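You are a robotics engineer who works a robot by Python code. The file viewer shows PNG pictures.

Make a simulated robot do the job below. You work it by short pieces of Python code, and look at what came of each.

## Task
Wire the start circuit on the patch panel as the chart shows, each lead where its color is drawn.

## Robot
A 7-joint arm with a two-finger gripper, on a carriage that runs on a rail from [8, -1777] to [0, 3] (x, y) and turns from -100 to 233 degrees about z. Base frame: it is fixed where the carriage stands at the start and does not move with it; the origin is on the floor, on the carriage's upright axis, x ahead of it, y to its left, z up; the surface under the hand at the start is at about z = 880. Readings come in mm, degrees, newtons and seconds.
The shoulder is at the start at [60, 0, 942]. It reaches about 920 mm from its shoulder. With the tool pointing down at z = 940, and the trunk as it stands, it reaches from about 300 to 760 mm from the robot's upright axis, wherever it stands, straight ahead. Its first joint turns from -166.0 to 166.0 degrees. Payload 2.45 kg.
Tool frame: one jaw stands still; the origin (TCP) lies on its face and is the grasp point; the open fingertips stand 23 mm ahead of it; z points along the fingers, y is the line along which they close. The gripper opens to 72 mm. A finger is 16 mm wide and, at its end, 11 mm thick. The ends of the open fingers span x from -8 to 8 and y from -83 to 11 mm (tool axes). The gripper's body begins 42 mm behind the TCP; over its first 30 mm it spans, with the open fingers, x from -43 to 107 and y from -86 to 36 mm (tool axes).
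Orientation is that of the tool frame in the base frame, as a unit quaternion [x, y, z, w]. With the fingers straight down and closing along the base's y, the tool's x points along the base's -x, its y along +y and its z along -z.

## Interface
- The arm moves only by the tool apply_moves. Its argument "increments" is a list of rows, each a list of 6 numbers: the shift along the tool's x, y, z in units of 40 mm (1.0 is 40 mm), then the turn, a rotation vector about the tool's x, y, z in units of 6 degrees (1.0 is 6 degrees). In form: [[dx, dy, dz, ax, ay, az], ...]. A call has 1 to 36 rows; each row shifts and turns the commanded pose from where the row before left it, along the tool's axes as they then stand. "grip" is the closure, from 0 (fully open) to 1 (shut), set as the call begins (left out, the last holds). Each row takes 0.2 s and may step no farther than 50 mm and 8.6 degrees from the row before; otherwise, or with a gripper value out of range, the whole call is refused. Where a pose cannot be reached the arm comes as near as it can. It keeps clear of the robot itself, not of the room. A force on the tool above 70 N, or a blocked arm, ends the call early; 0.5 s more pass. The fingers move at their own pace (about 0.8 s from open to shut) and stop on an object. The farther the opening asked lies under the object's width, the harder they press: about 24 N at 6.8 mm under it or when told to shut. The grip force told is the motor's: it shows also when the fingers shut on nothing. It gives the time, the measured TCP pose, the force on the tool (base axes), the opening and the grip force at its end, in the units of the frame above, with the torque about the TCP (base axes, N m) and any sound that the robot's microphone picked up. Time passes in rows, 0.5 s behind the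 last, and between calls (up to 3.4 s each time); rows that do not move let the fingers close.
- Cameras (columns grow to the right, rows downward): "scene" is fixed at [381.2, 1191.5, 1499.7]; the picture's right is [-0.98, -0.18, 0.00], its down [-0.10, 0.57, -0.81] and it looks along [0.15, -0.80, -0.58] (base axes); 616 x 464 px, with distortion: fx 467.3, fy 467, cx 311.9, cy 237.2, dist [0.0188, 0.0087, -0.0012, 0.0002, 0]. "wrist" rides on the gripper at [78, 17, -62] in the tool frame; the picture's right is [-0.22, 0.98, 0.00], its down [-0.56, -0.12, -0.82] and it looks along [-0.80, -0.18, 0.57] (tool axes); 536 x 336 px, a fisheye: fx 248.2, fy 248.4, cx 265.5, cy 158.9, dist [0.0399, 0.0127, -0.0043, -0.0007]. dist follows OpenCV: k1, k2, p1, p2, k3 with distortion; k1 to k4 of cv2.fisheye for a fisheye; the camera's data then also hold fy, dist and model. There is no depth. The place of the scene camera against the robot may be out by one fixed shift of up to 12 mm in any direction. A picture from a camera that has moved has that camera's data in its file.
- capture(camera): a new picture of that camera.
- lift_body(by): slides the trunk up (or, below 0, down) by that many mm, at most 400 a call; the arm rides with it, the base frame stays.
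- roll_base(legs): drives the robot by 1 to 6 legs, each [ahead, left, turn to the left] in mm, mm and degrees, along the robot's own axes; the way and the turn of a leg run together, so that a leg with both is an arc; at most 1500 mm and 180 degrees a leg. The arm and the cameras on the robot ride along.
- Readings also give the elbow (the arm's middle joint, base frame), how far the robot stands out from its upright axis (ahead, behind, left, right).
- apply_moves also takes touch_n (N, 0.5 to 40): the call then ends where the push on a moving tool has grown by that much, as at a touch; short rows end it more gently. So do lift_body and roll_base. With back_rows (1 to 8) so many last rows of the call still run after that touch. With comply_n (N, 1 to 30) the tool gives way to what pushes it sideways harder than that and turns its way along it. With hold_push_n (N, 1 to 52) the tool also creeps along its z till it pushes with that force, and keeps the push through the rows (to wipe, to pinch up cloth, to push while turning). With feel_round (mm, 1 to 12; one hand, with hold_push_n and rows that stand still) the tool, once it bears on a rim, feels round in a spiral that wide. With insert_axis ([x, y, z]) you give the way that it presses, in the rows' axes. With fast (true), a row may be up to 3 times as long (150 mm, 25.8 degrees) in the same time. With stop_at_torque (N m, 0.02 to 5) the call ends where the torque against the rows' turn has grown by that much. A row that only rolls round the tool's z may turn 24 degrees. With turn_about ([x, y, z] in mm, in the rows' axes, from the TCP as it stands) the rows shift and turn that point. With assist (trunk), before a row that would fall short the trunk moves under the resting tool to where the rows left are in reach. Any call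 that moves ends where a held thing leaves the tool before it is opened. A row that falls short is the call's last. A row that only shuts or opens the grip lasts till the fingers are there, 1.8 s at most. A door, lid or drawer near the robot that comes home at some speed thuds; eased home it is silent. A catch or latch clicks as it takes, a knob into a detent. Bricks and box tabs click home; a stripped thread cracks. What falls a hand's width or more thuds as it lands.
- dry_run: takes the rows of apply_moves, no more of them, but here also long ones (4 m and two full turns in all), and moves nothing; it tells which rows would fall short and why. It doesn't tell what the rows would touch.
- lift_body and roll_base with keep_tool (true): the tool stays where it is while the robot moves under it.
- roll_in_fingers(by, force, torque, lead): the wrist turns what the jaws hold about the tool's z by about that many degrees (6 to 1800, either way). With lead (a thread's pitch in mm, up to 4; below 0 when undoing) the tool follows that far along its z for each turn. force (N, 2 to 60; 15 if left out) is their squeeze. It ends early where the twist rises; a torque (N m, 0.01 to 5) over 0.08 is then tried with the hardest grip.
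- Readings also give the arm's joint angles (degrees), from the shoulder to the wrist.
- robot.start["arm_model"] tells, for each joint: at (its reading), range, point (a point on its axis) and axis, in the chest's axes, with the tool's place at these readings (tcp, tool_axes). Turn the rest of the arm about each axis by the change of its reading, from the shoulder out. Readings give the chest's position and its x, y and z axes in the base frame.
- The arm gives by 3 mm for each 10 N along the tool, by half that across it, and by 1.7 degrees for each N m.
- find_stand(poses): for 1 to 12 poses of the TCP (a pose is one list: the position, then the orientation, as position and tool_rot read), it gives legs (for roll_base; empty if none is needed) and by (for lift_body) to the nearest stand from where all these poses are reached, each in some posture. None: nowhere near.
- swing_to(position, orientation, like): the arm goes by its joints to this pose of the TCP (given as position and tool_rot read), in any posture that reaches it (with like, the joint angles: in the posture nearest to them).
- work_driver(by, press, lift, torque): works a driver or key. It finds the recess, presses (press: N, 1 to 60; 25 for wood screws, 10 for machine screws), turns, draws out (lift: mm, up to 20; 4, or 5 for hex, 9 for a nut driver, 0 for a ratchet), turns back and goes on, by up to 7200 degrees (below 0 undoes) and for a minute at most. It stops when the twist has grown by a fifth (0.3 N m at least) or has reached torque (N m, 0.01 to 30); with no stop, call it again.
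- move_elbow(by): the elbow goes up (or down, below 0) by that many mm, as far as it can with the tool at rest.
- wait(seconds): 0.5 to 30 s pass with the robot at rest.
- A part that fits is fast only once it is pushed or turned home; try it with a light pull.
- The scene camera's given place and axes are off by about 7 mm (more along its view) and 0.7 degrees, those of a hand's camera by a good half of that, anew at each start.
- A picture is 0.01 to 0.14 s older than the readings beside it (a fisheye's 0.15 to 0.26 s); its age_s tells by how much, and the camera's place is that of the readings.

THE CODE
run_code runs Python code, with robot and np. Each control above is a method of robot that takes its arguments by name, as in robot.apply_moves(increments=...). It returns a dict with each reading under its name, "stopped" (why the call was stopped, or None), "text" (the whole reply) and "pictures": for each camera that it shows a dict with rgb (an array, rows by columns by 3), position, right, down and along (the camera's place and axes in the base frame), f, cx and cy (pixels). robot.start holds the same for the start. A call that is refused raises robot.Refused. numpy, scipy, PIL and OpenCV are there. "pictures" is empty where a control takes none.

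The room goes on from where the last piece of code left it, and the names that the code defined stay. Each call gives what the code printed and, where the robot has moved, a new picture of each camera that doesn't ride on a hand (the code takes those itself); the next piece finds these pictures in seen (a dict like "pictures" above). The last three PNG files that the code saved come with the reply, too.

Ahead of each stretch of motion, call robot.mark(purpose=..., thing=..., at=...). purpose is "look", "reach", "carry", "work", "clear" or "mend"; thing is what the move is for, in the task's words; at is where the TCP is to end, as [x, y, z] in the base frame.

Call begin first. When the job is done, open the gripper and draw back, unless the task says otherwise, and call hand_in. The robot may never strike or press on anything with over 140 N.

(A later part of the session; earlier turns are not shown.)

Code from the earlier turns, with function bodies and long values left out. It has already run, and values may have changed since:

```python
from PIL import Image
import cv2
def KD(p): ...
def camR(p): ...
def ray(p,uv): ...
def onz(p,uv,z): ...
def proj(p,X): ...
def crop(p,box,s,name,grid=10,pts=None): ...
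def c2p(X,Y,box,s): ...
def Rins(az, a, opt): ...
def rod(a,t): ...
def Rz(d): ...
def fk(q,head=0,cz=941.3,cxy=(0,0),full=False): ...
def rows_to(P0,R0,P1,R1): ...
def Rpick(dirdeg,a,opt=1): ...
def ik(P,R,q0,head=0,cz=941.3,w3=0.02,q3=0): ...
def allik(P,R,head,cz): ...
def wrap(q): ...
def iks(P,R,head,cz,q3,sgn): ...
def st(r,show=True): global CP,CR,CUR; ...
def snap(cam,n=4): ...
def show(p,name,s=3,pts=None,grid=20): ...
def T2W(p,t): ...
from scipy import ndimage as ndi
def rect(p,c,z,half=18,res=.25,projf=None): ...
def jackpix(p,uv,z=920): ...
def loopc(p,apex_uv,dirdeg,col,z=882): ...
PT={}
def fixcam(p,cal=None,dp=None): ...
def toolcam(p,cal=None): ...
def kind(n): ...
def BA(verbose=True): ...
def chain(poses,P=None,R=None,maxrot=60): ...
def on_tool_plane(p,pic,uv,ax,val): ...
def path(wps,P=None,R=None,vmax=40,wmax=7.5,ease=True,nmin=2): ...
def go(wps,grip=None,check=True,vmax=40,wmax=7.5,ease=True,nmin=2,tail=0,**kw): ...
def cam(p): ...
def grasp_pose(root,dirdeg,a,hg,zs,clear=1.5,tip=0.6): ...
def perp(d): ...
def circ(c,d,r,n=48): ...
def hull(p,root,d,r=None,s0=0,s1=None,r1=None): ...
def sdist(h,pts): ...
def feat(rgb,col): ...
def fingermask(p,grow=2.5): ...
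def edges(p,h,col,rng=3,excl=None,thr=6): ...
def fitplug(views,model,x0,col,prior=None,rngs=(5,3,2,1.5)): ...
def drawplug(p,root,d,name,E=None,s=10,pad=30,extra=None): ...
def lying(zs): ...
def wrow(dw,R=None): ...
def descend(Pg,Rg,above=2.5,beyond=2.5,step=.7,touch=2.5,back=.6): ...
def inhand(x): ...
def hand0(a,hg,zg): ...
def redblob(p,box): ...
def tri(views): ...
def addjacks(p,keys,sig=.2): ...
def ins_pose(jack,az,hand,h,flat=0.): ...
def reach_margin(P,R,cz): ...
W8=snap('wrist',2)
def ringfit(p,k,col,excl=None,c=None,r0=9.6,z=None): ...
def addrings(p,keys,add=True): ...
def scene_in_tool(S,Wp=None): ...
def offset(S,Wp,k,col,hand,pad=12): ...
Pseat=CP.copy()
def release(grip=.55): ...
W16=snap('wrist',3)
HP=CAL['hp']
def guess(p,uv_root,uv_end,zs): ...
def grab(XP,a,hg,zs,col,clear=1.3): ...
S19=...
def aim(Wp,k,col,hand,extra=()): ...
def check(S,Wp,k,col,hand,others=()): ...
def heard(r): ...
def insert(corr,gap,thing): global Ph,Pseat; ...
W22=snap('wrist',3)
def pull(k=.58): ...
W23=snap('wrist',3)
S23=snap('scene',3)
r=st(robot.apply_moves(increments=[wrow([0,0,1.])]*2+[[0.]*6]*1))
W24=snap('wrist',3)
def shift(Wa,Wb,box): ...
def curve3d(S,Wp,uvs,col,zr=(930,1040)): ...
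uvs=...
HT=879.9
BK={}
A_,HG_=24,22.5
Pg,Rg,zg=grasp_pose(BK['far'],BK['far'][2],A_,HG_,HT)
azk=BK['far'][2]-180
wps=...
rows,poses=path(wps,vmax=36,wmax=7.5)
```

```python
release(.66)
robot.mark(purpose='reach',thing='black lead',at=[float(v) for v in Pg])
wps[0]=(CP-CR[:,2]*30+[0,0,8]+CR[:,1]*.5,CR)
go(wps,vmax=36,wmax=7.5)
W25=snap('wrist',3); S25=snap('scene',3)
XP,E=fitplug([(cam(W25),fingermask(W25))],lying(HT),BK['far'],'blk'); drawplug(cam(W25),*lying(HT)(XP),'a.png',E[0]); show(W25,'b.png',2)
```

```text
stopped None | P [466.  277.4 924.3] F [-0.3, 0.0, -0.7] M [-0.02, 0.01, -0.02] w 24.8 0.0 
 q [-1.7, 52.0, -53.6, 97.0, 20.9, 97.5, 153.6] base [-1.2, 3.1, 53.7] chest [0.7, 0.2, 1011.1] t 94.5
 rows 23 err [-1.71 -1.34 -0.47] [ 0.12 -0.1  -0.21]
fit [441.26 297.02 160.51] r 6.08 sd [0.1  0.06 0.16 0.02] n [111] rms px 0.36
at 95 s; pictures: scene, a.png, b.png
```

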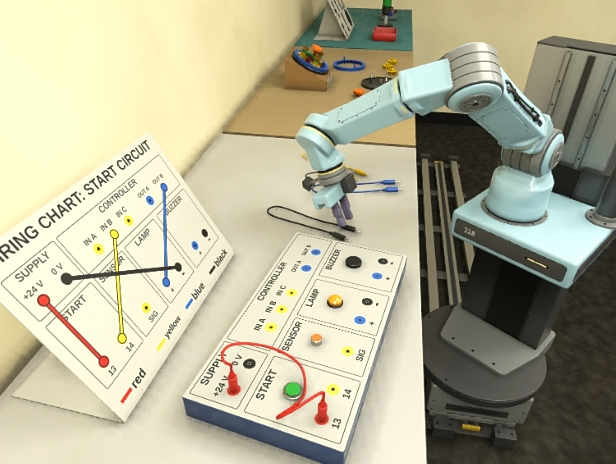

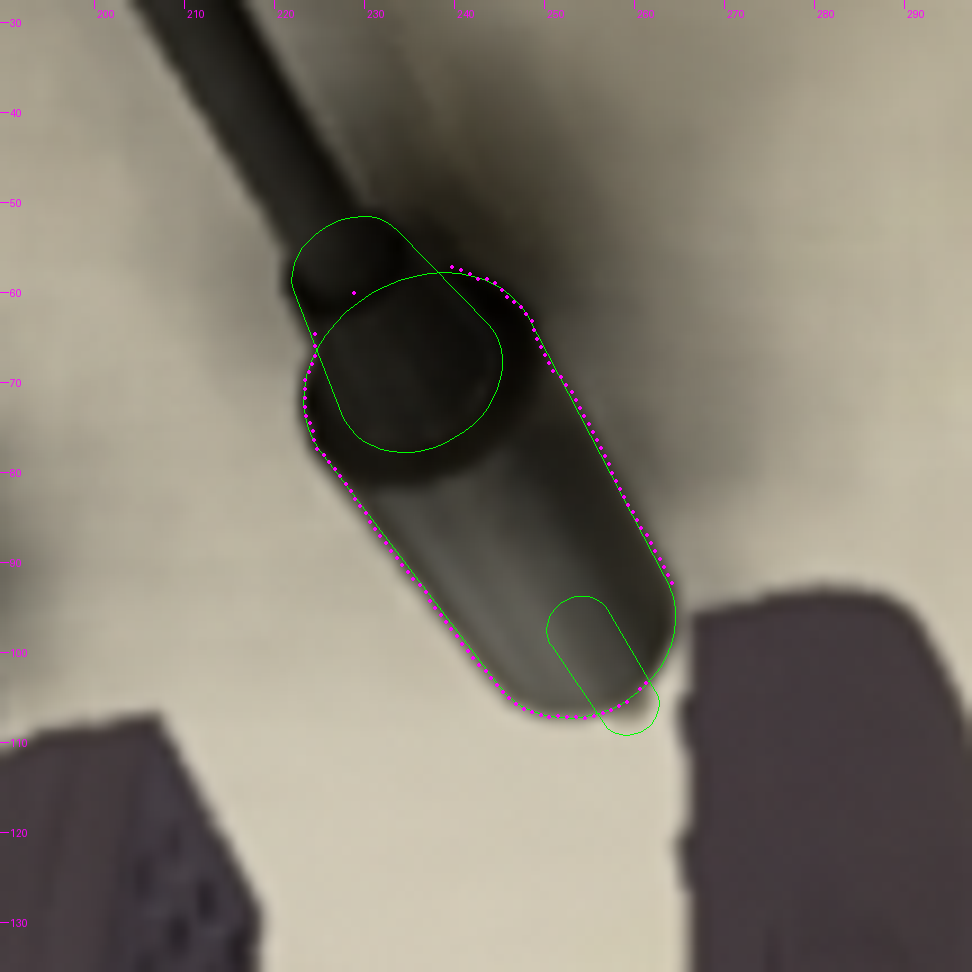

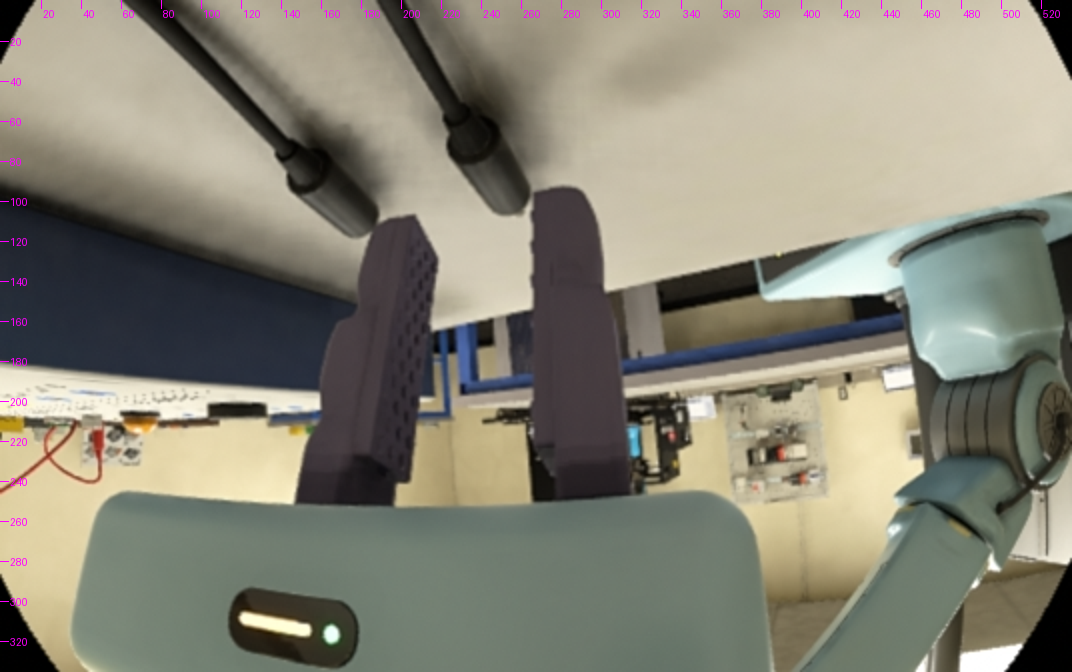

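```python
THING='black lead'
HAND=grab(XP,A_,HG_,HT,'blk')
```

```text
stopped stopped in row 9: the force on the tool changed by as much as was asked; the commanded pose now lies on the row's line, as far along as the tool got | P [470.1 280.7 903.9] F [-0.7, -0.1, 0.3] M [0.0, 0.0, 0.0] w 24.8 0.0 
 q [-1.3, 54.2, -52.7, 96.3, 22.7, 96.2, 152.9] base [-1.2, 3.1, 53.7] chest [0.5, 0.1, 1011.1] t 96.9
  rel [ 2.15  0.88 -0.87]
stopped None | P [470.1 280.7 903.9] F [0.1, 0.0, -0.6] M [0.01, 0.01, 0.0] w 11.3 23.7 
 q [-1.3, 54.2, -52.7, 96.4, 22.7, 96.2, 152.9] base [-1.2, 3.1, 53.7] chest [0.5, 0.1, 1011.1] t 97.8
planned [-20.55  29.8   24.    -5.7 ]
fit [-20.4   28.63  24.02  -5.84] r 6.09 sd [0.72 0.68 0.58 0.22 0.1 ] n [31] rms px 0.07
at 98 s; pictures: scene, a.png
```

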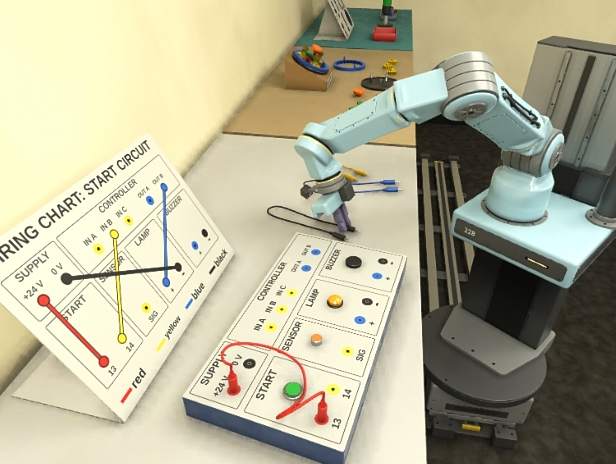

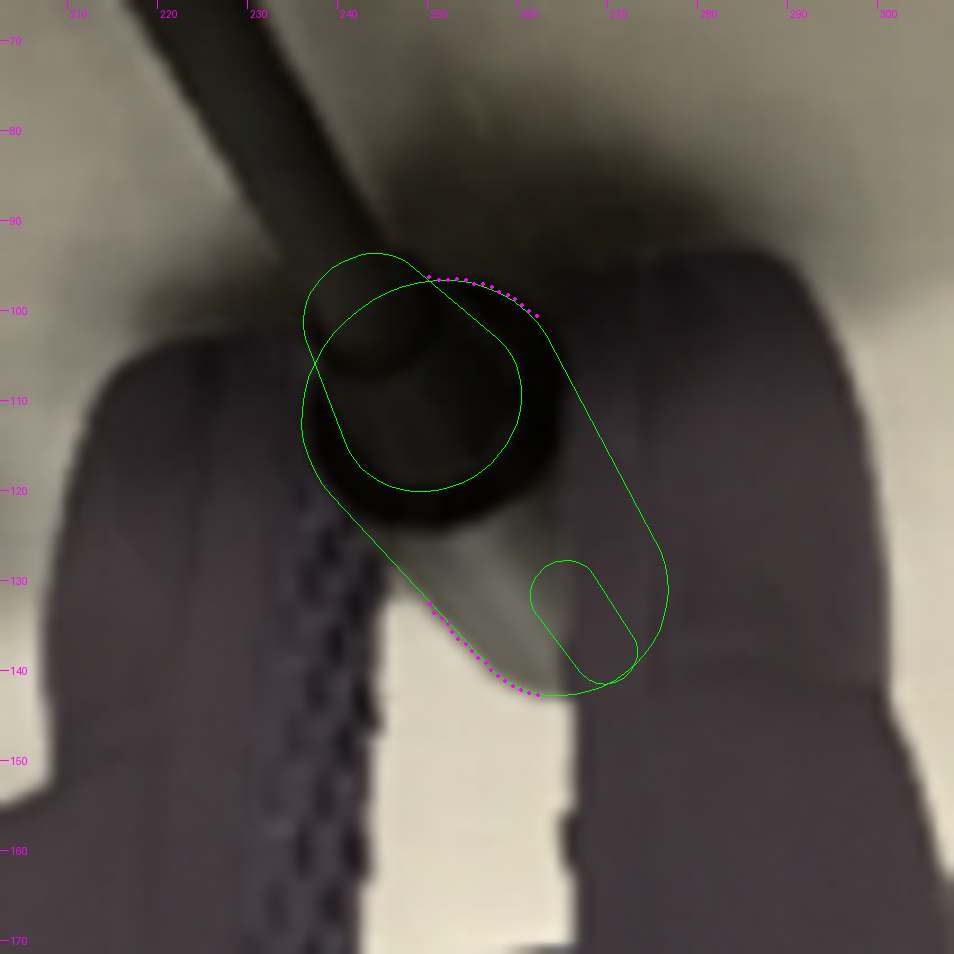

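```python
HAND0=HAND.copy()
robot.mark(purpose='carry',thing='black lead to 0 V',at=[553,730,980])
wps=[(CP+[0,0,35],CR),(np.array([468,285,1150.]),Rins(-8,94,1)),(np.array([440,290,1345.]),Rins(15,62,1)),(np.array([425,345,1372.]),Rins(33,49,1)),(np.array([420,400,1352.]),Rins(45,43,1))]
rows,poses=path(wps[:3],vmax=30,wmax=5); rows2,poses2=path(wps[3:],P=wps[2][0],R=wps[2][1],vmax=13,wmax=3.5)
allr=rows+rows2; t=robot.dry_run(increments=allr)['text']; print(len(allr),t)
if 'every row' in t: st(robot.apply_moves(increments=allr))
for i in range(4): W26=snap('wrist',1); S26=snap('scene',1)
show(W26,'a.png',2); crop(S26,(200,0,480,330),4,'b.png')
```

```text
31 every row is in reach
stopped None | P [ 420.7  403.5 1351.9] F [0.1, -0.1, -0.5] M [0.03, -0.01, 0.0] w 11.3 24.4 
 q [-40.9, 8.8, -62.1, 80.4, 3.1, 58.4, 149.1] base [-1.2, 3.1, 53.7] chest [0.5, 0.2, 1010.8] t 104.4
at 106 s; pictures: scene, a.png, b.png
```

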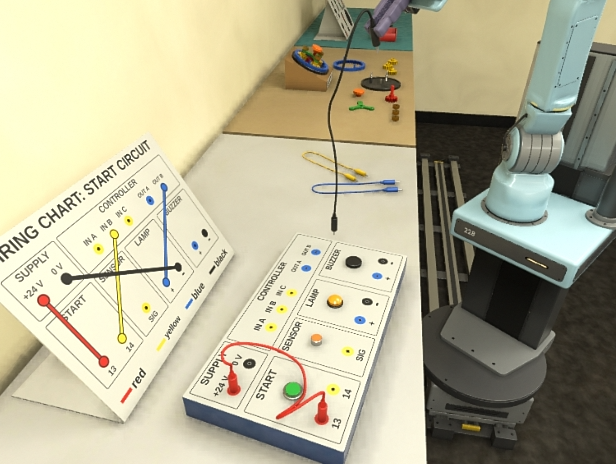

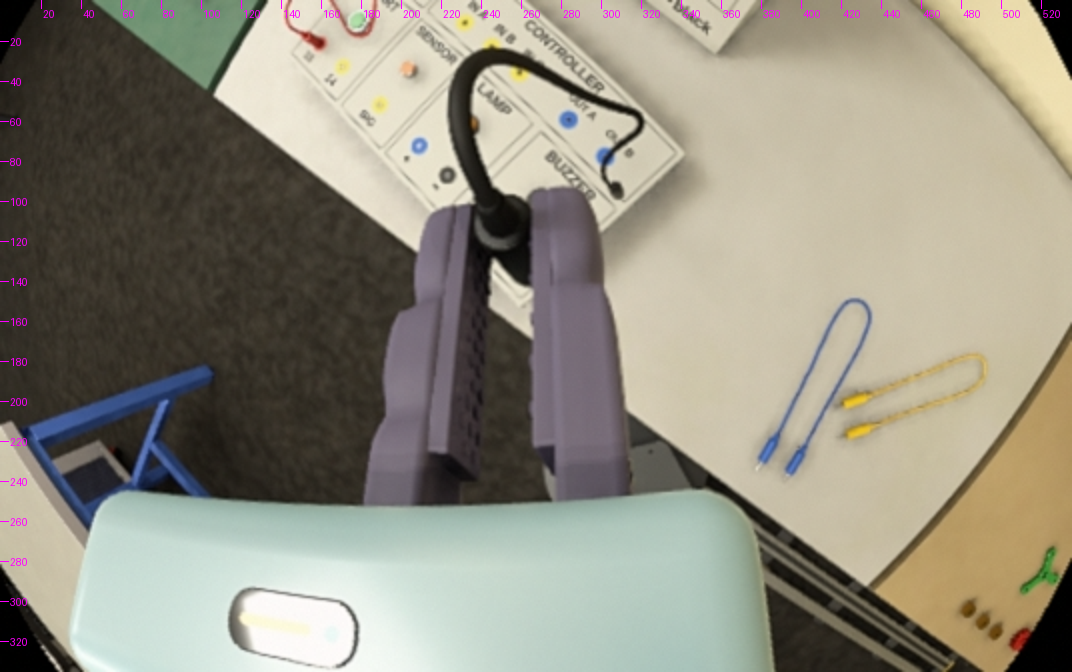

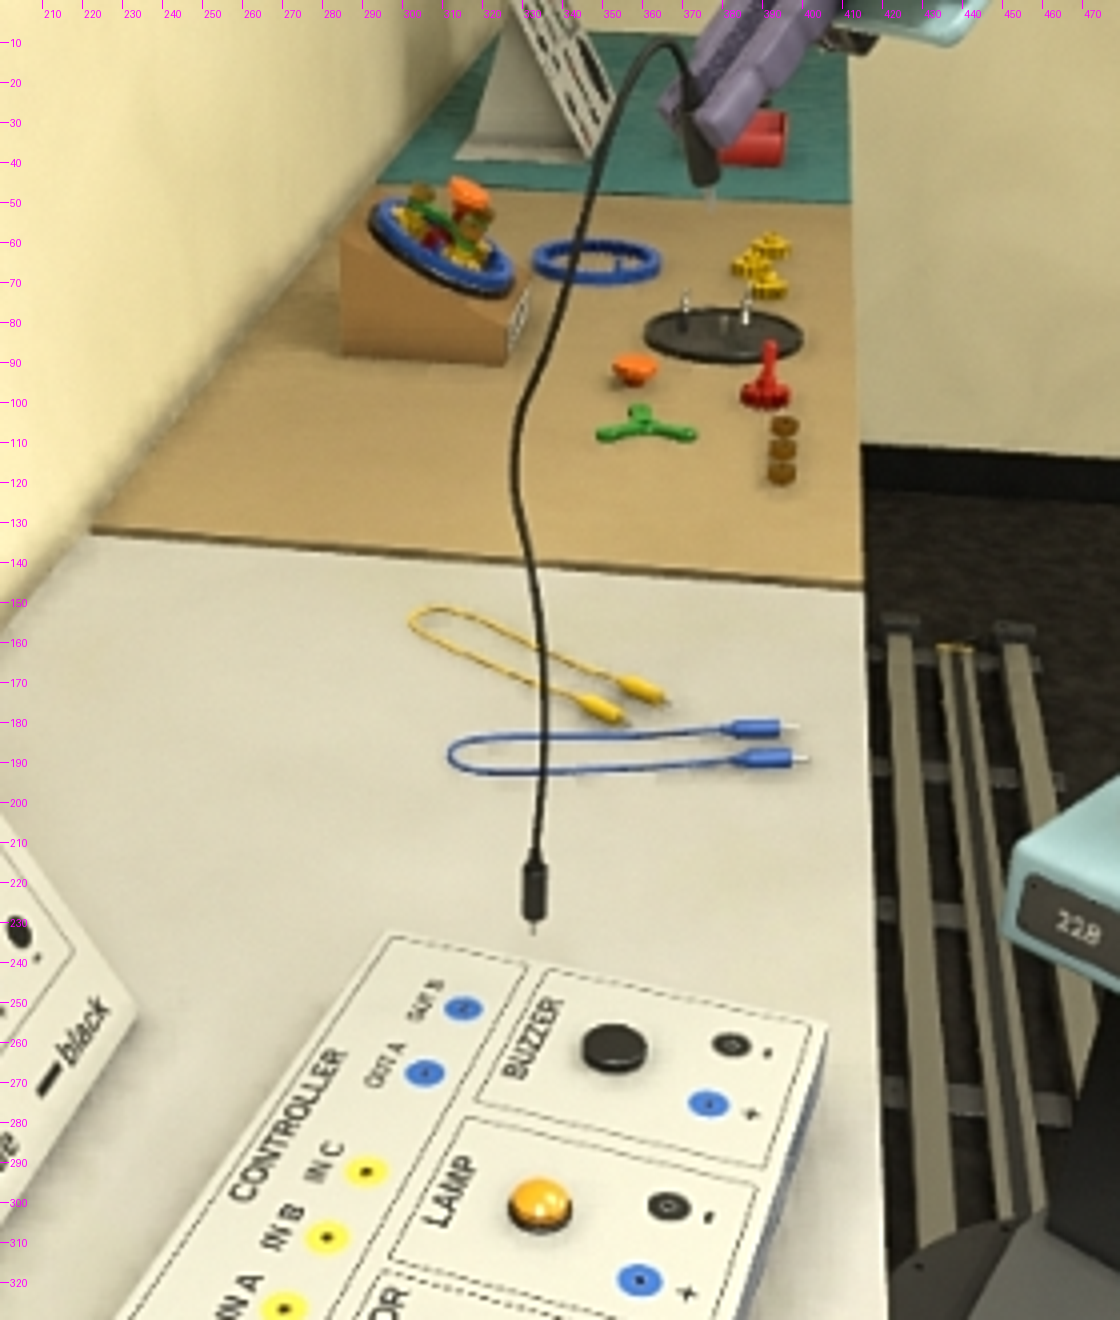

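```python
def blob(p,box,col,thr):
    x0,y0,x1,y1=box; F=feat(p['rgb'],col)[y0:y1,x0:x1]; m=ndi.binary_opening(F>thr,np.ones((4,4))); lab,n=ndi.label(m)
    return [np.array(ndi.center_of_mass(lab==i+1))[::-1]+[x0,y0] for i in range(n)]
for i in range(3):
    W26=snap('wrist',1); S26=snap('scene',1); a=blob(S26,(310,200,360,240),'blk',-330); b=blob(W26,(301,84,325,105),'blk',-330); print(a,b)
    if a and b: print(tri([(cam(S26),a[0]),(cam(W26),b[-1])]))
x,E=fitplug([(toolcam(W26),fingermask(W26,1.5))],inhand,HAND0,'blk',prior=[.7,.7,1.5,.3]); drawplug(toolcam(W26),*inhand(x),'a.png',E[0],pad=50)
```

```text
[array([337.5 , 230.84])] []
[array([337.5 , 230.84])] []
[array([337.5 , 230.84])] []
fit [-20.58  28.99  24.52  -5.68] r 5.95 sd [0.51 0.48 0.52 0.17 0.08] n [32] rms px 0.03
at 108 s; pictures: a.png
```

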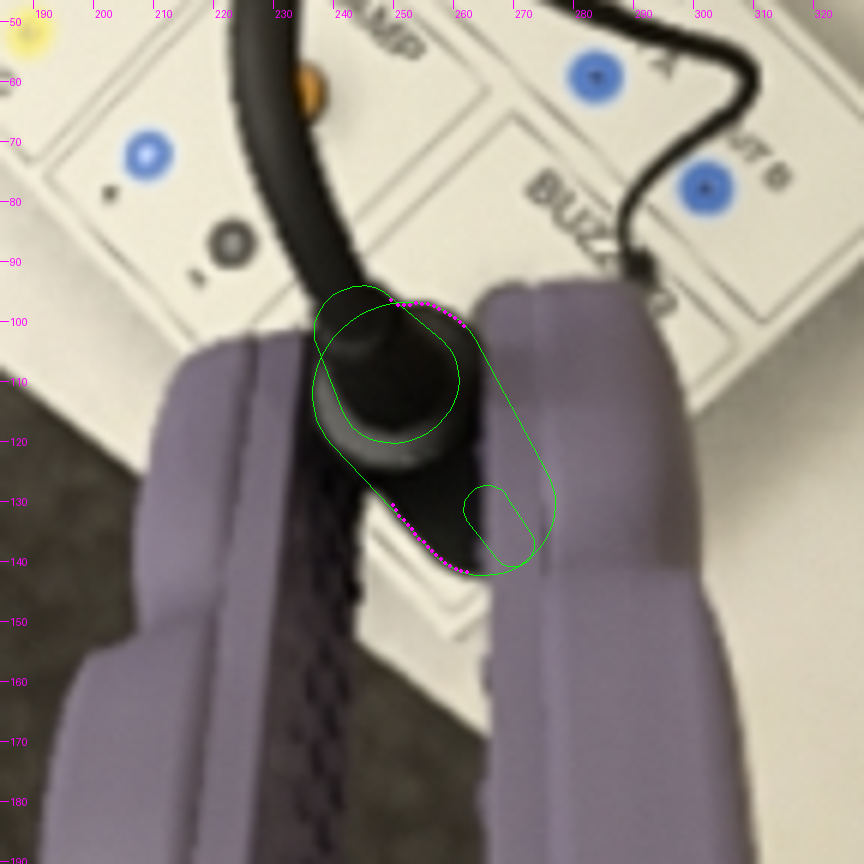

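```python
HAND=x.copy()
Xh=tri([(cam(S26),(337.5,230.8)),(cam(W26),(290.5,92))]); print(Xh,Xh-CP)
tipz=Xh[2]-30; T=np.array([470,452.]); d0=np.r_[T-Xh[:2],HP-tipz]; Pt=CP+d0; print(Pt)
Pi,Ri=ins_pose(PT['0V'],56,HAND,0); print(Pi)
Rk=CR.copy()
wC=[(Pt+[0,0,2],Rk),(Pt+[0,22,-28],Rins(44,42,1)),(np.array([438,505,1245.]),Rins(43,39,1)@Rz(6)),(np.array([465,615,1150.]),Rins(45,33,1)@Rz(11)),(np.array([500,685,1065.]),Rins(52,27,1)@Rz(6))]
go(wC,vmax=19,wmax=4)
for i in range(2): W27=snap('wrist',2); S27=snap('scene',2)
show(W27,'a.png',3); crop(S27,(170,150,480,440),4,'b.png')
```

```text
[464.21 450.25 983.05] [  43.51   46.75 -368.85]
[ 426.49  405.25 1328.58]
[553.47 731.67 960.48]
stopped None | P [ 502.   685.1 1069.5] F [-0.6, -0.1, 0.2] M [-0.01, 0.02, -0.01] w 11.3 23.5 
 q [-3.5, 46.6, -5.0, 70.3, 57.4, 0.4, 132.7] base [-1.2, 3.1, 53.7] chest [0.4, -0.0, 1011.5] t 113.6
 rows 24 err [2.  0.1 4.5] [ 0.19  0.28 -0.12]
at 114 s; pictures: scene, a.png, b.png
```

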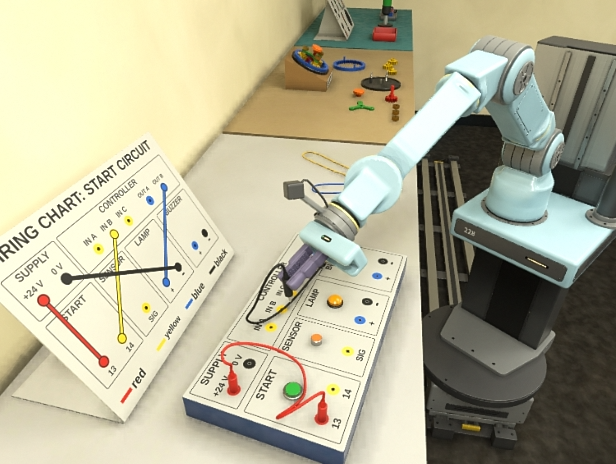

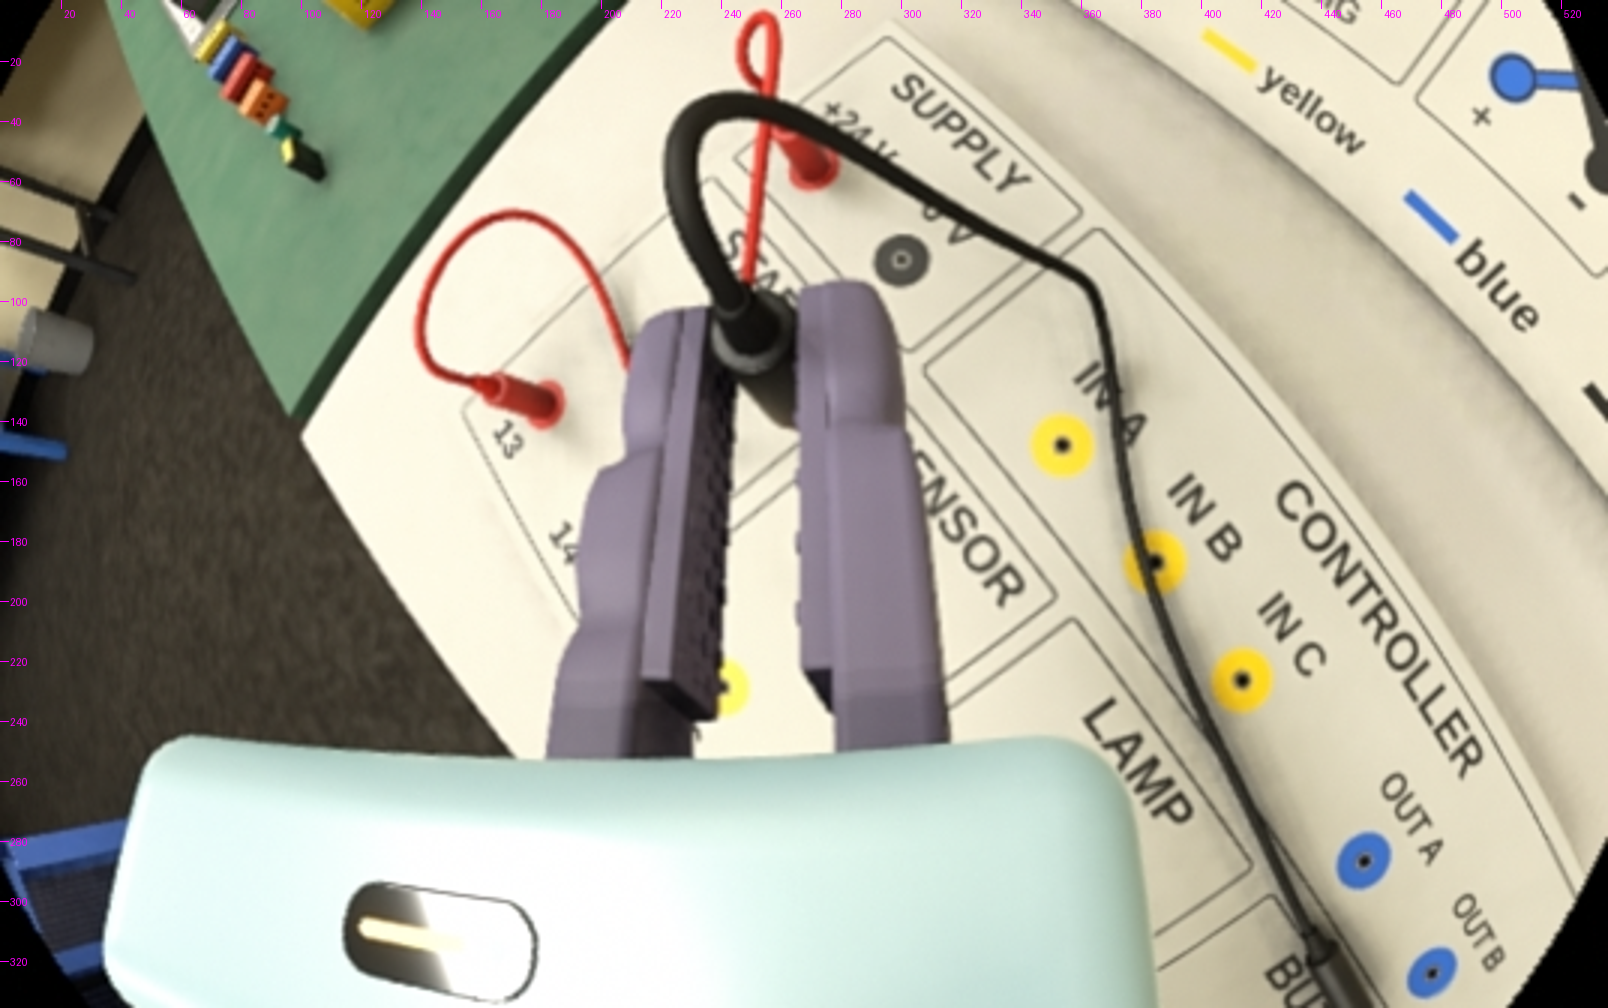

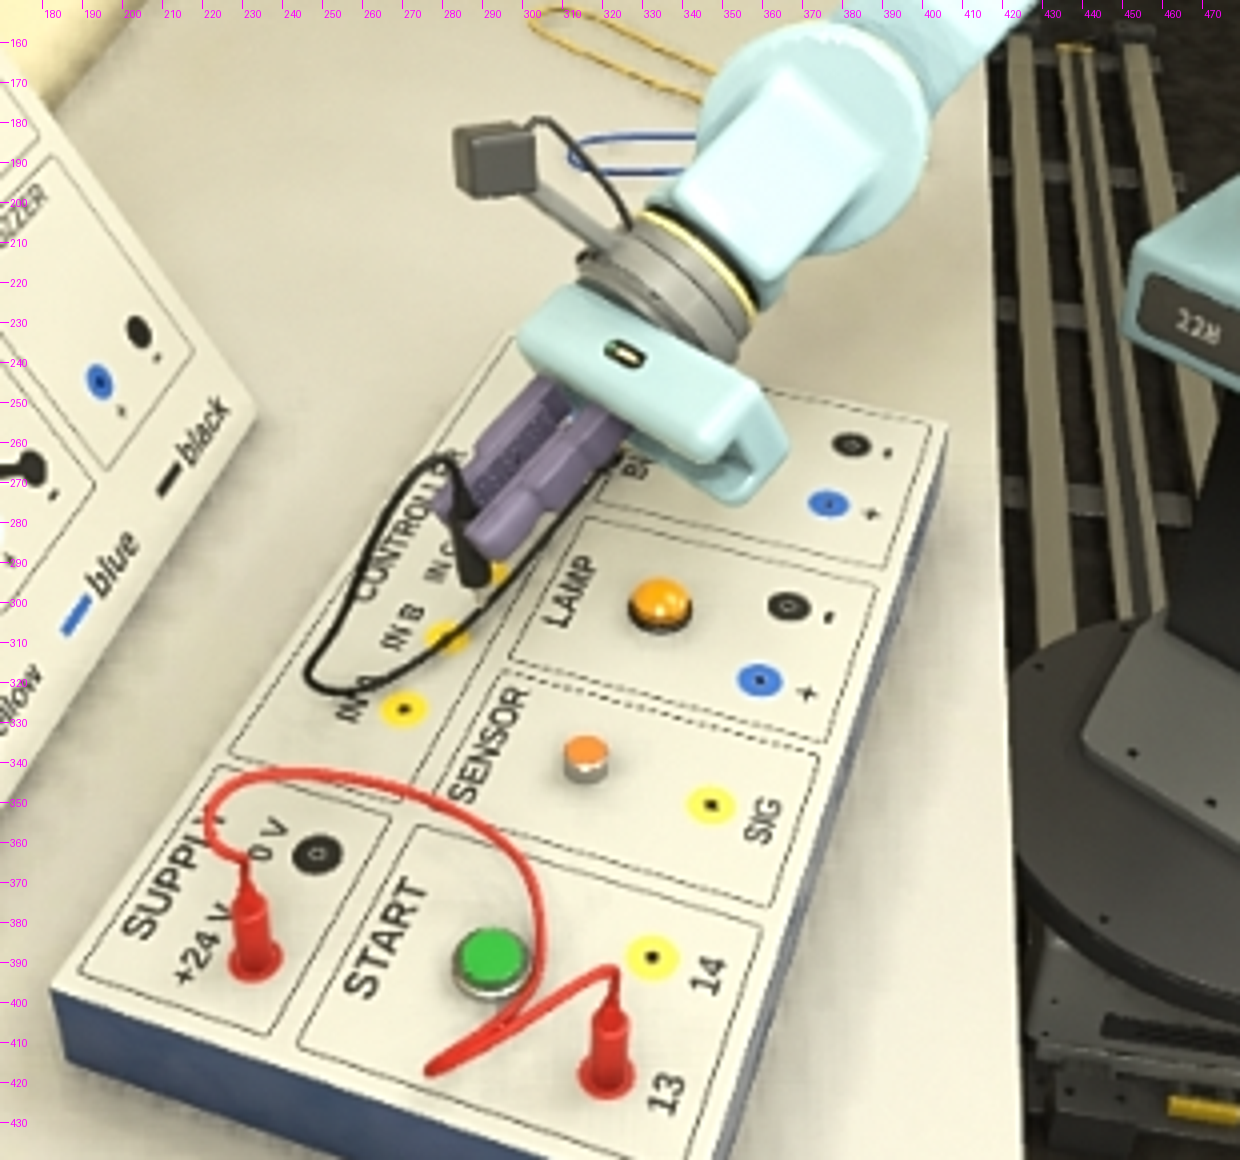

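```python
print('cam in tool',CR.T@(W27['position']-CP))
HAND,XJ=aim(W27,'0V','blk',HAND0); print(HAND,XJ)
addrings(W27,['INA','INC','OUTA'],add=False)
print(proj(cam(S27),T2W(S27,[inhand(HAND)[0]]))); drawplug(cam(S27),CP+CR@inhand(HAND)[0],CR@inhand(HAND)[1],'b.png',pad=12)
uvs=[c2p(*q,(190,310),8) for q in [(258,360),(330,272),(450,268),(550,280),(650,302),(750,345)]]
curve3d(S27,W27,uvs,'red')
```

```text
cam in tool [ 77.29  16.81 -63.48]
0V seen [559.16 749.11 929.73] -fit [ 0.42 -0.52  0.  ] r 9.08 44
fit [-20.62  28.81  23.62  -5.64] r 6.01 sd [0.51 0.46 0.51 0.19 0.07] n [33] rms px 0.23
[-20.62  28.81  23.62  -5.64] [559.66 749.55 929.73]
INA [ 0.35 -0.73] r 9.3 64
INC [ 0.39 -1.05] r 9.21 63
OUTA [ 0.45 -1.33] r 9.03 55
[[287.8  293.29]]
[222. 354.] [[577.0, 799.0, 1002.0]]
[231. 344.] [[569.0, 783.0, 1008.0], [567.0, 789.0, 1014.0]]
[246. 343.] [[554.0, 766.0, 994.0], [552.0, 772.0, 1000.0]]
[258. 344.] [[536.0, 765.0, 993.0]]
[271. 347.] [[520.0, 759.0, 983.0]]
[283. 353.] [[495.0, 786.0, 1008.0], [491.0, 800.0, 1025.0]]
at 114 s; pictures: a.png, b.png
```

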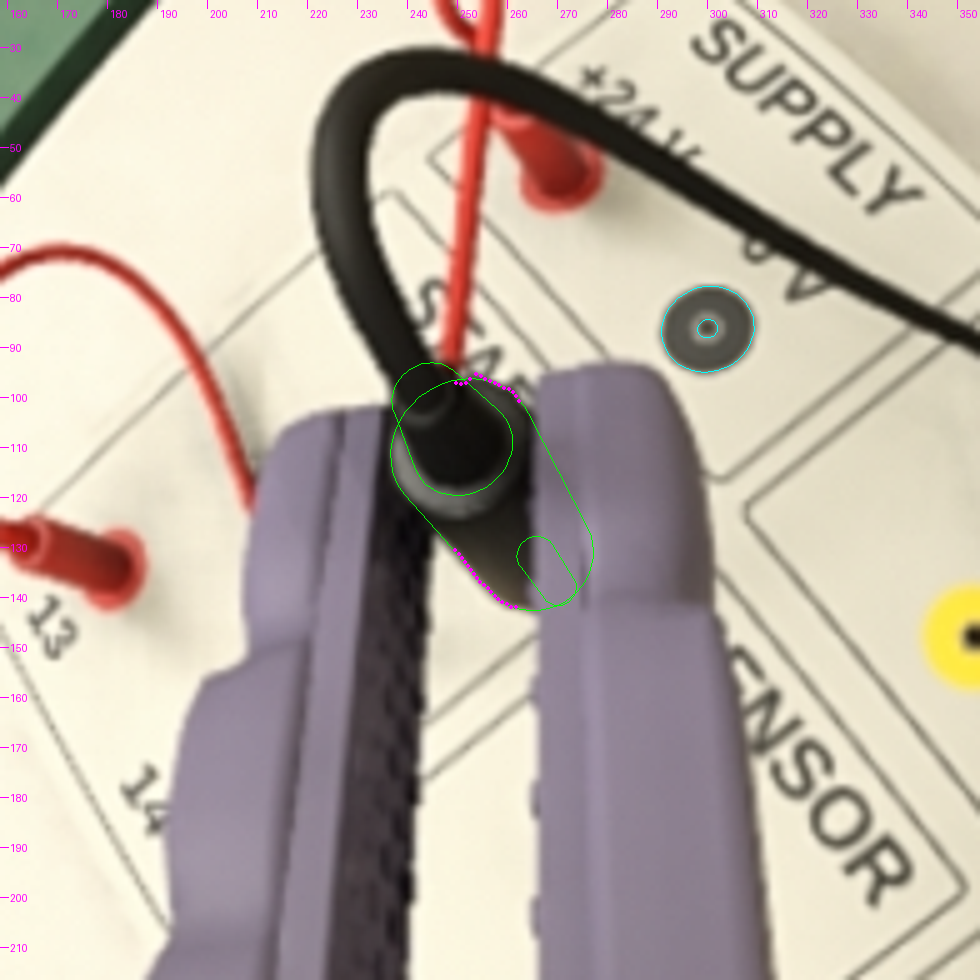

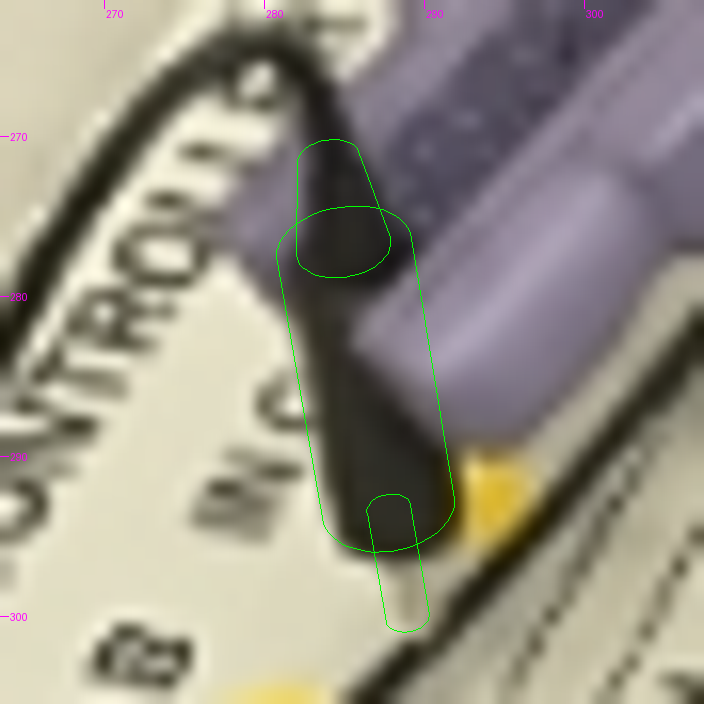

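```python
HAND=np.array([-20.6,28.85,24.0,-6.0])
def fwd(az): return np.array([np.cos(np.radians(az)),np.sin(np.radians(az)),0])
Pi,Ri=ins_pose(XJ,58,HAND,0)
go([(Pi-fwd(50)*26+[0,0,45],Rins(57,25,1)@Rz(2)),(Pi+[0,0,18],Ri)],vmax=12,wmax=3,tail=2)
W28=snap('wrist',3); S28=snap('scene',3)
off=check(S28,W28,'0V','blk',HAND); show(W28,'c.png',2)
```

```text
stopped None | P [554.4 731.  977. ] F [0.0, 0.5, -0.5] M [-0.02, -0.03, 0.02] w 11.3 23.6 
 q [8.1, 65.0, 16.4, 51.3, 43.1, -2.2, 122.1] base [-1.2, 3.1, 53.7] chest [0.5, 0.1, 1011.5] t 116.7
 rows 13 err [-0.82 -0.13 -1.29] [ 0.36 -0.53 -0.38]
0V [ 1.22 -0.55  0.  ] 9.29 17
tip-jack [-0.63 -0.13  3.73] axis [ 0.01  0.01 -1.  ]
at 117 s; pictures: scene, b.png, c.png
```

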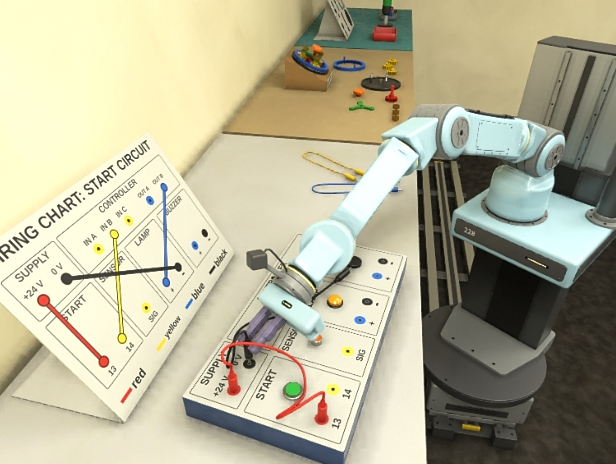

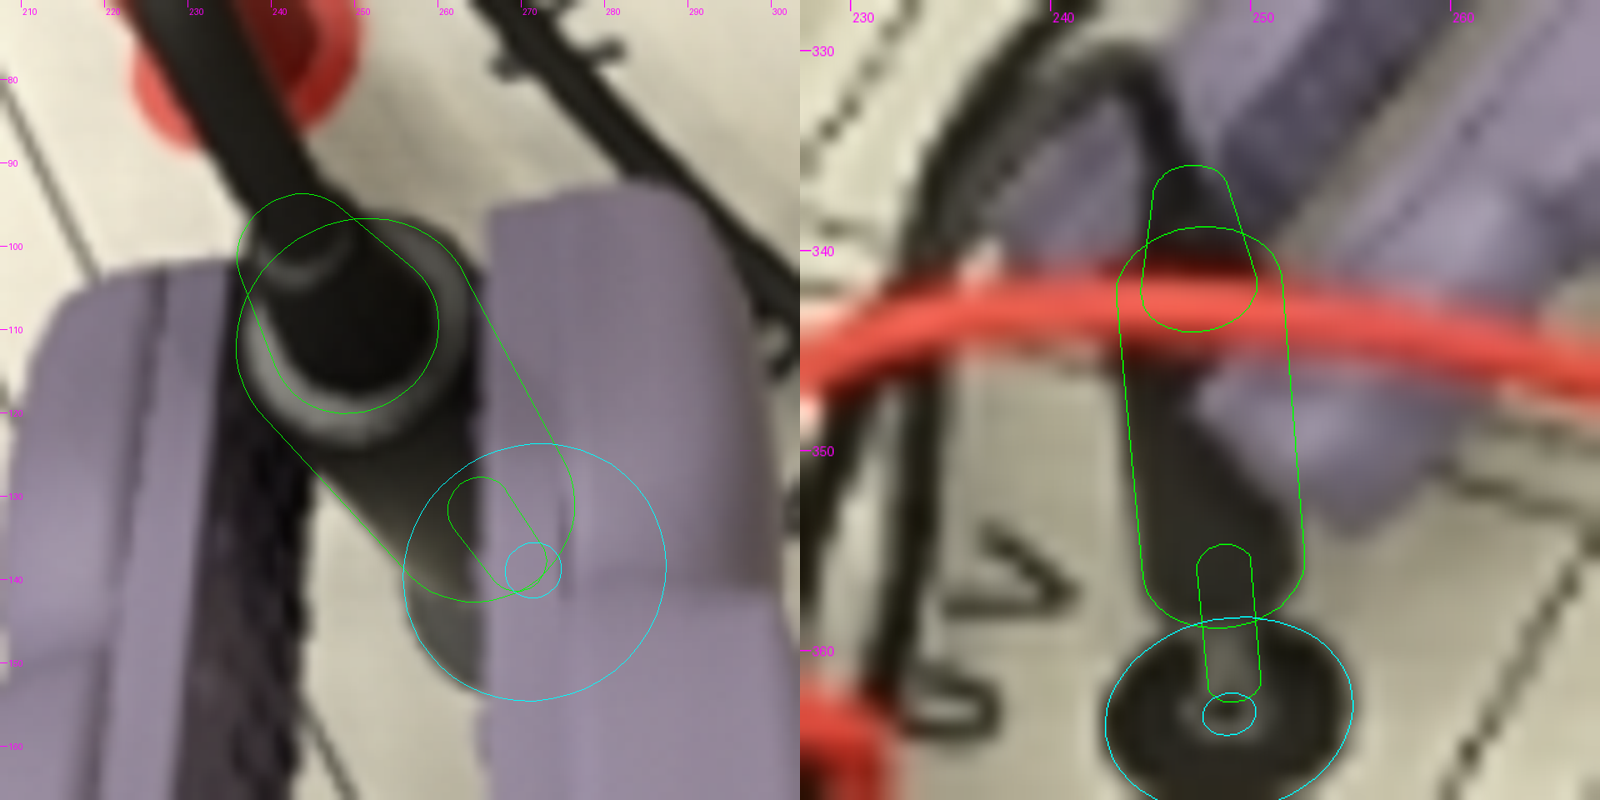

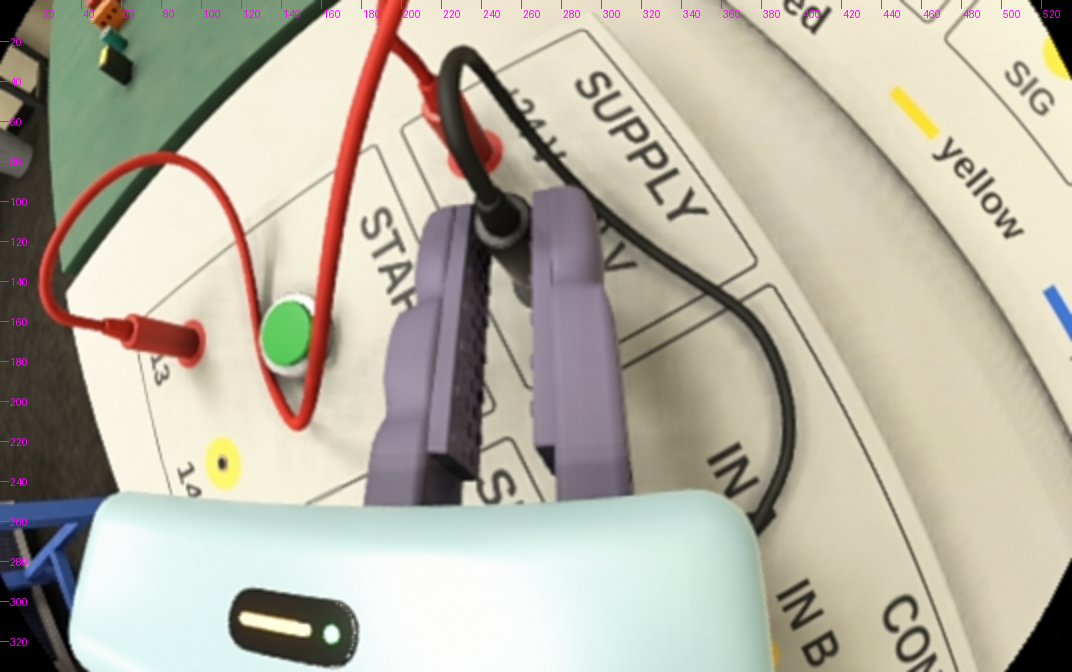

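```python
def pull(k=.66):
    Wa=snap('wrist',2); F0=CUR['ft_force'][2]; up=k*(F0+3.5)
    r=st(robot.apply_moves(increments=[wrow([0,0,up/8])]*8+[[0.]*6]*2)); F=r['ft_force'][2]; print('rise',CP[2]-Pseat[2],'k',up/(F0-F),heard(r))
    if F>-2.5 and CP[2]-Pseat[2]<3:
        u2=min(4,up/(F0-F)*(F+4)); r=st(robot.apply_moves(increments=[wrow([0,0,u2/2])]*2+[[0.]*6]*1)); print('rise',CP[2]-Pseat[2],heard(r))
    Wb=snap('wrist',2)
    Image.fromarray(np.hstack([np.array(crop(W,(215,70,335,200),6,None)) for W in (Wa,Wb)])).save('a.png'); return Wb
ok=insert([.7,.1],3.8,'black lead into 0 V'); print(ok)
if ok: W29=pull(); show(W29,'b.png',2)
```

```text
stopped stopped in row 7: the force on the tool changed by as much as was asked; the commanded pose now lies on the row's line, as far along as the tool got | P [555.  730.4 972.1] F [-0.9, -0.7, -0.4] M [0.02, 0.01, 0.0] w 11.4 24.1 
 q [8.5, 65.5, 17.3, 51.2, 42.8, -2.6, 121.8] base [-1.2, 3.1, 53.7] chest [0.5, 0.1, 1011.5] t 118.7
depth 1.1 []
NOT IN THE HOLE
False
at 119 s; pictures: scene
```

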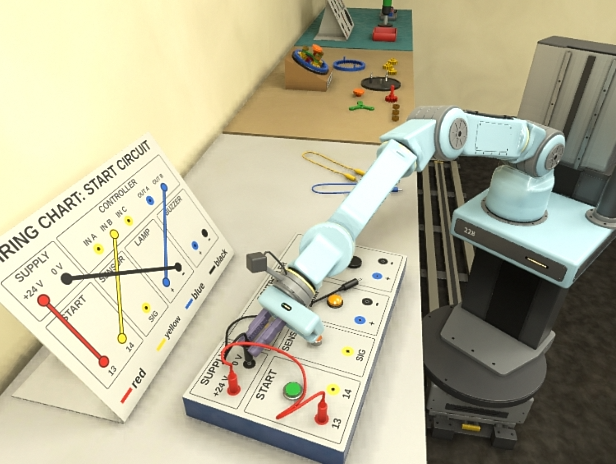

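```python
W29=snap('wrist',4); S29=snap('scene',6)
off=check(S29,W29,'0V','blk',HAND)
x,E=fitplug([(toolcam(W29),fingermask(W29,1.5))],inhand,HAND,'blk',prior=[.7,.7,1.5,.3])
crop(S29,(200,240,420,400),6,'a.png'); crop(S29,(236,350,262,376),36,'c.png',pts=proj(cam(S29),[PT['0V'],PT['0V']+[0,0,13]]))
```

```text
0V [1.02 0.05 0.  ] 9.41 23
tip-jack [ 0.17 -0.51 -0.52] axis [ 0.01  0.01 -1.  ]
fit [-20.62  28.91  23.49  -5.88] r 6.06 sd [0.51 0.46 0.78 0.17 0.08] n [24] rms px 0.09
at 119 s; pictures: b.png, a.png, c.png
```

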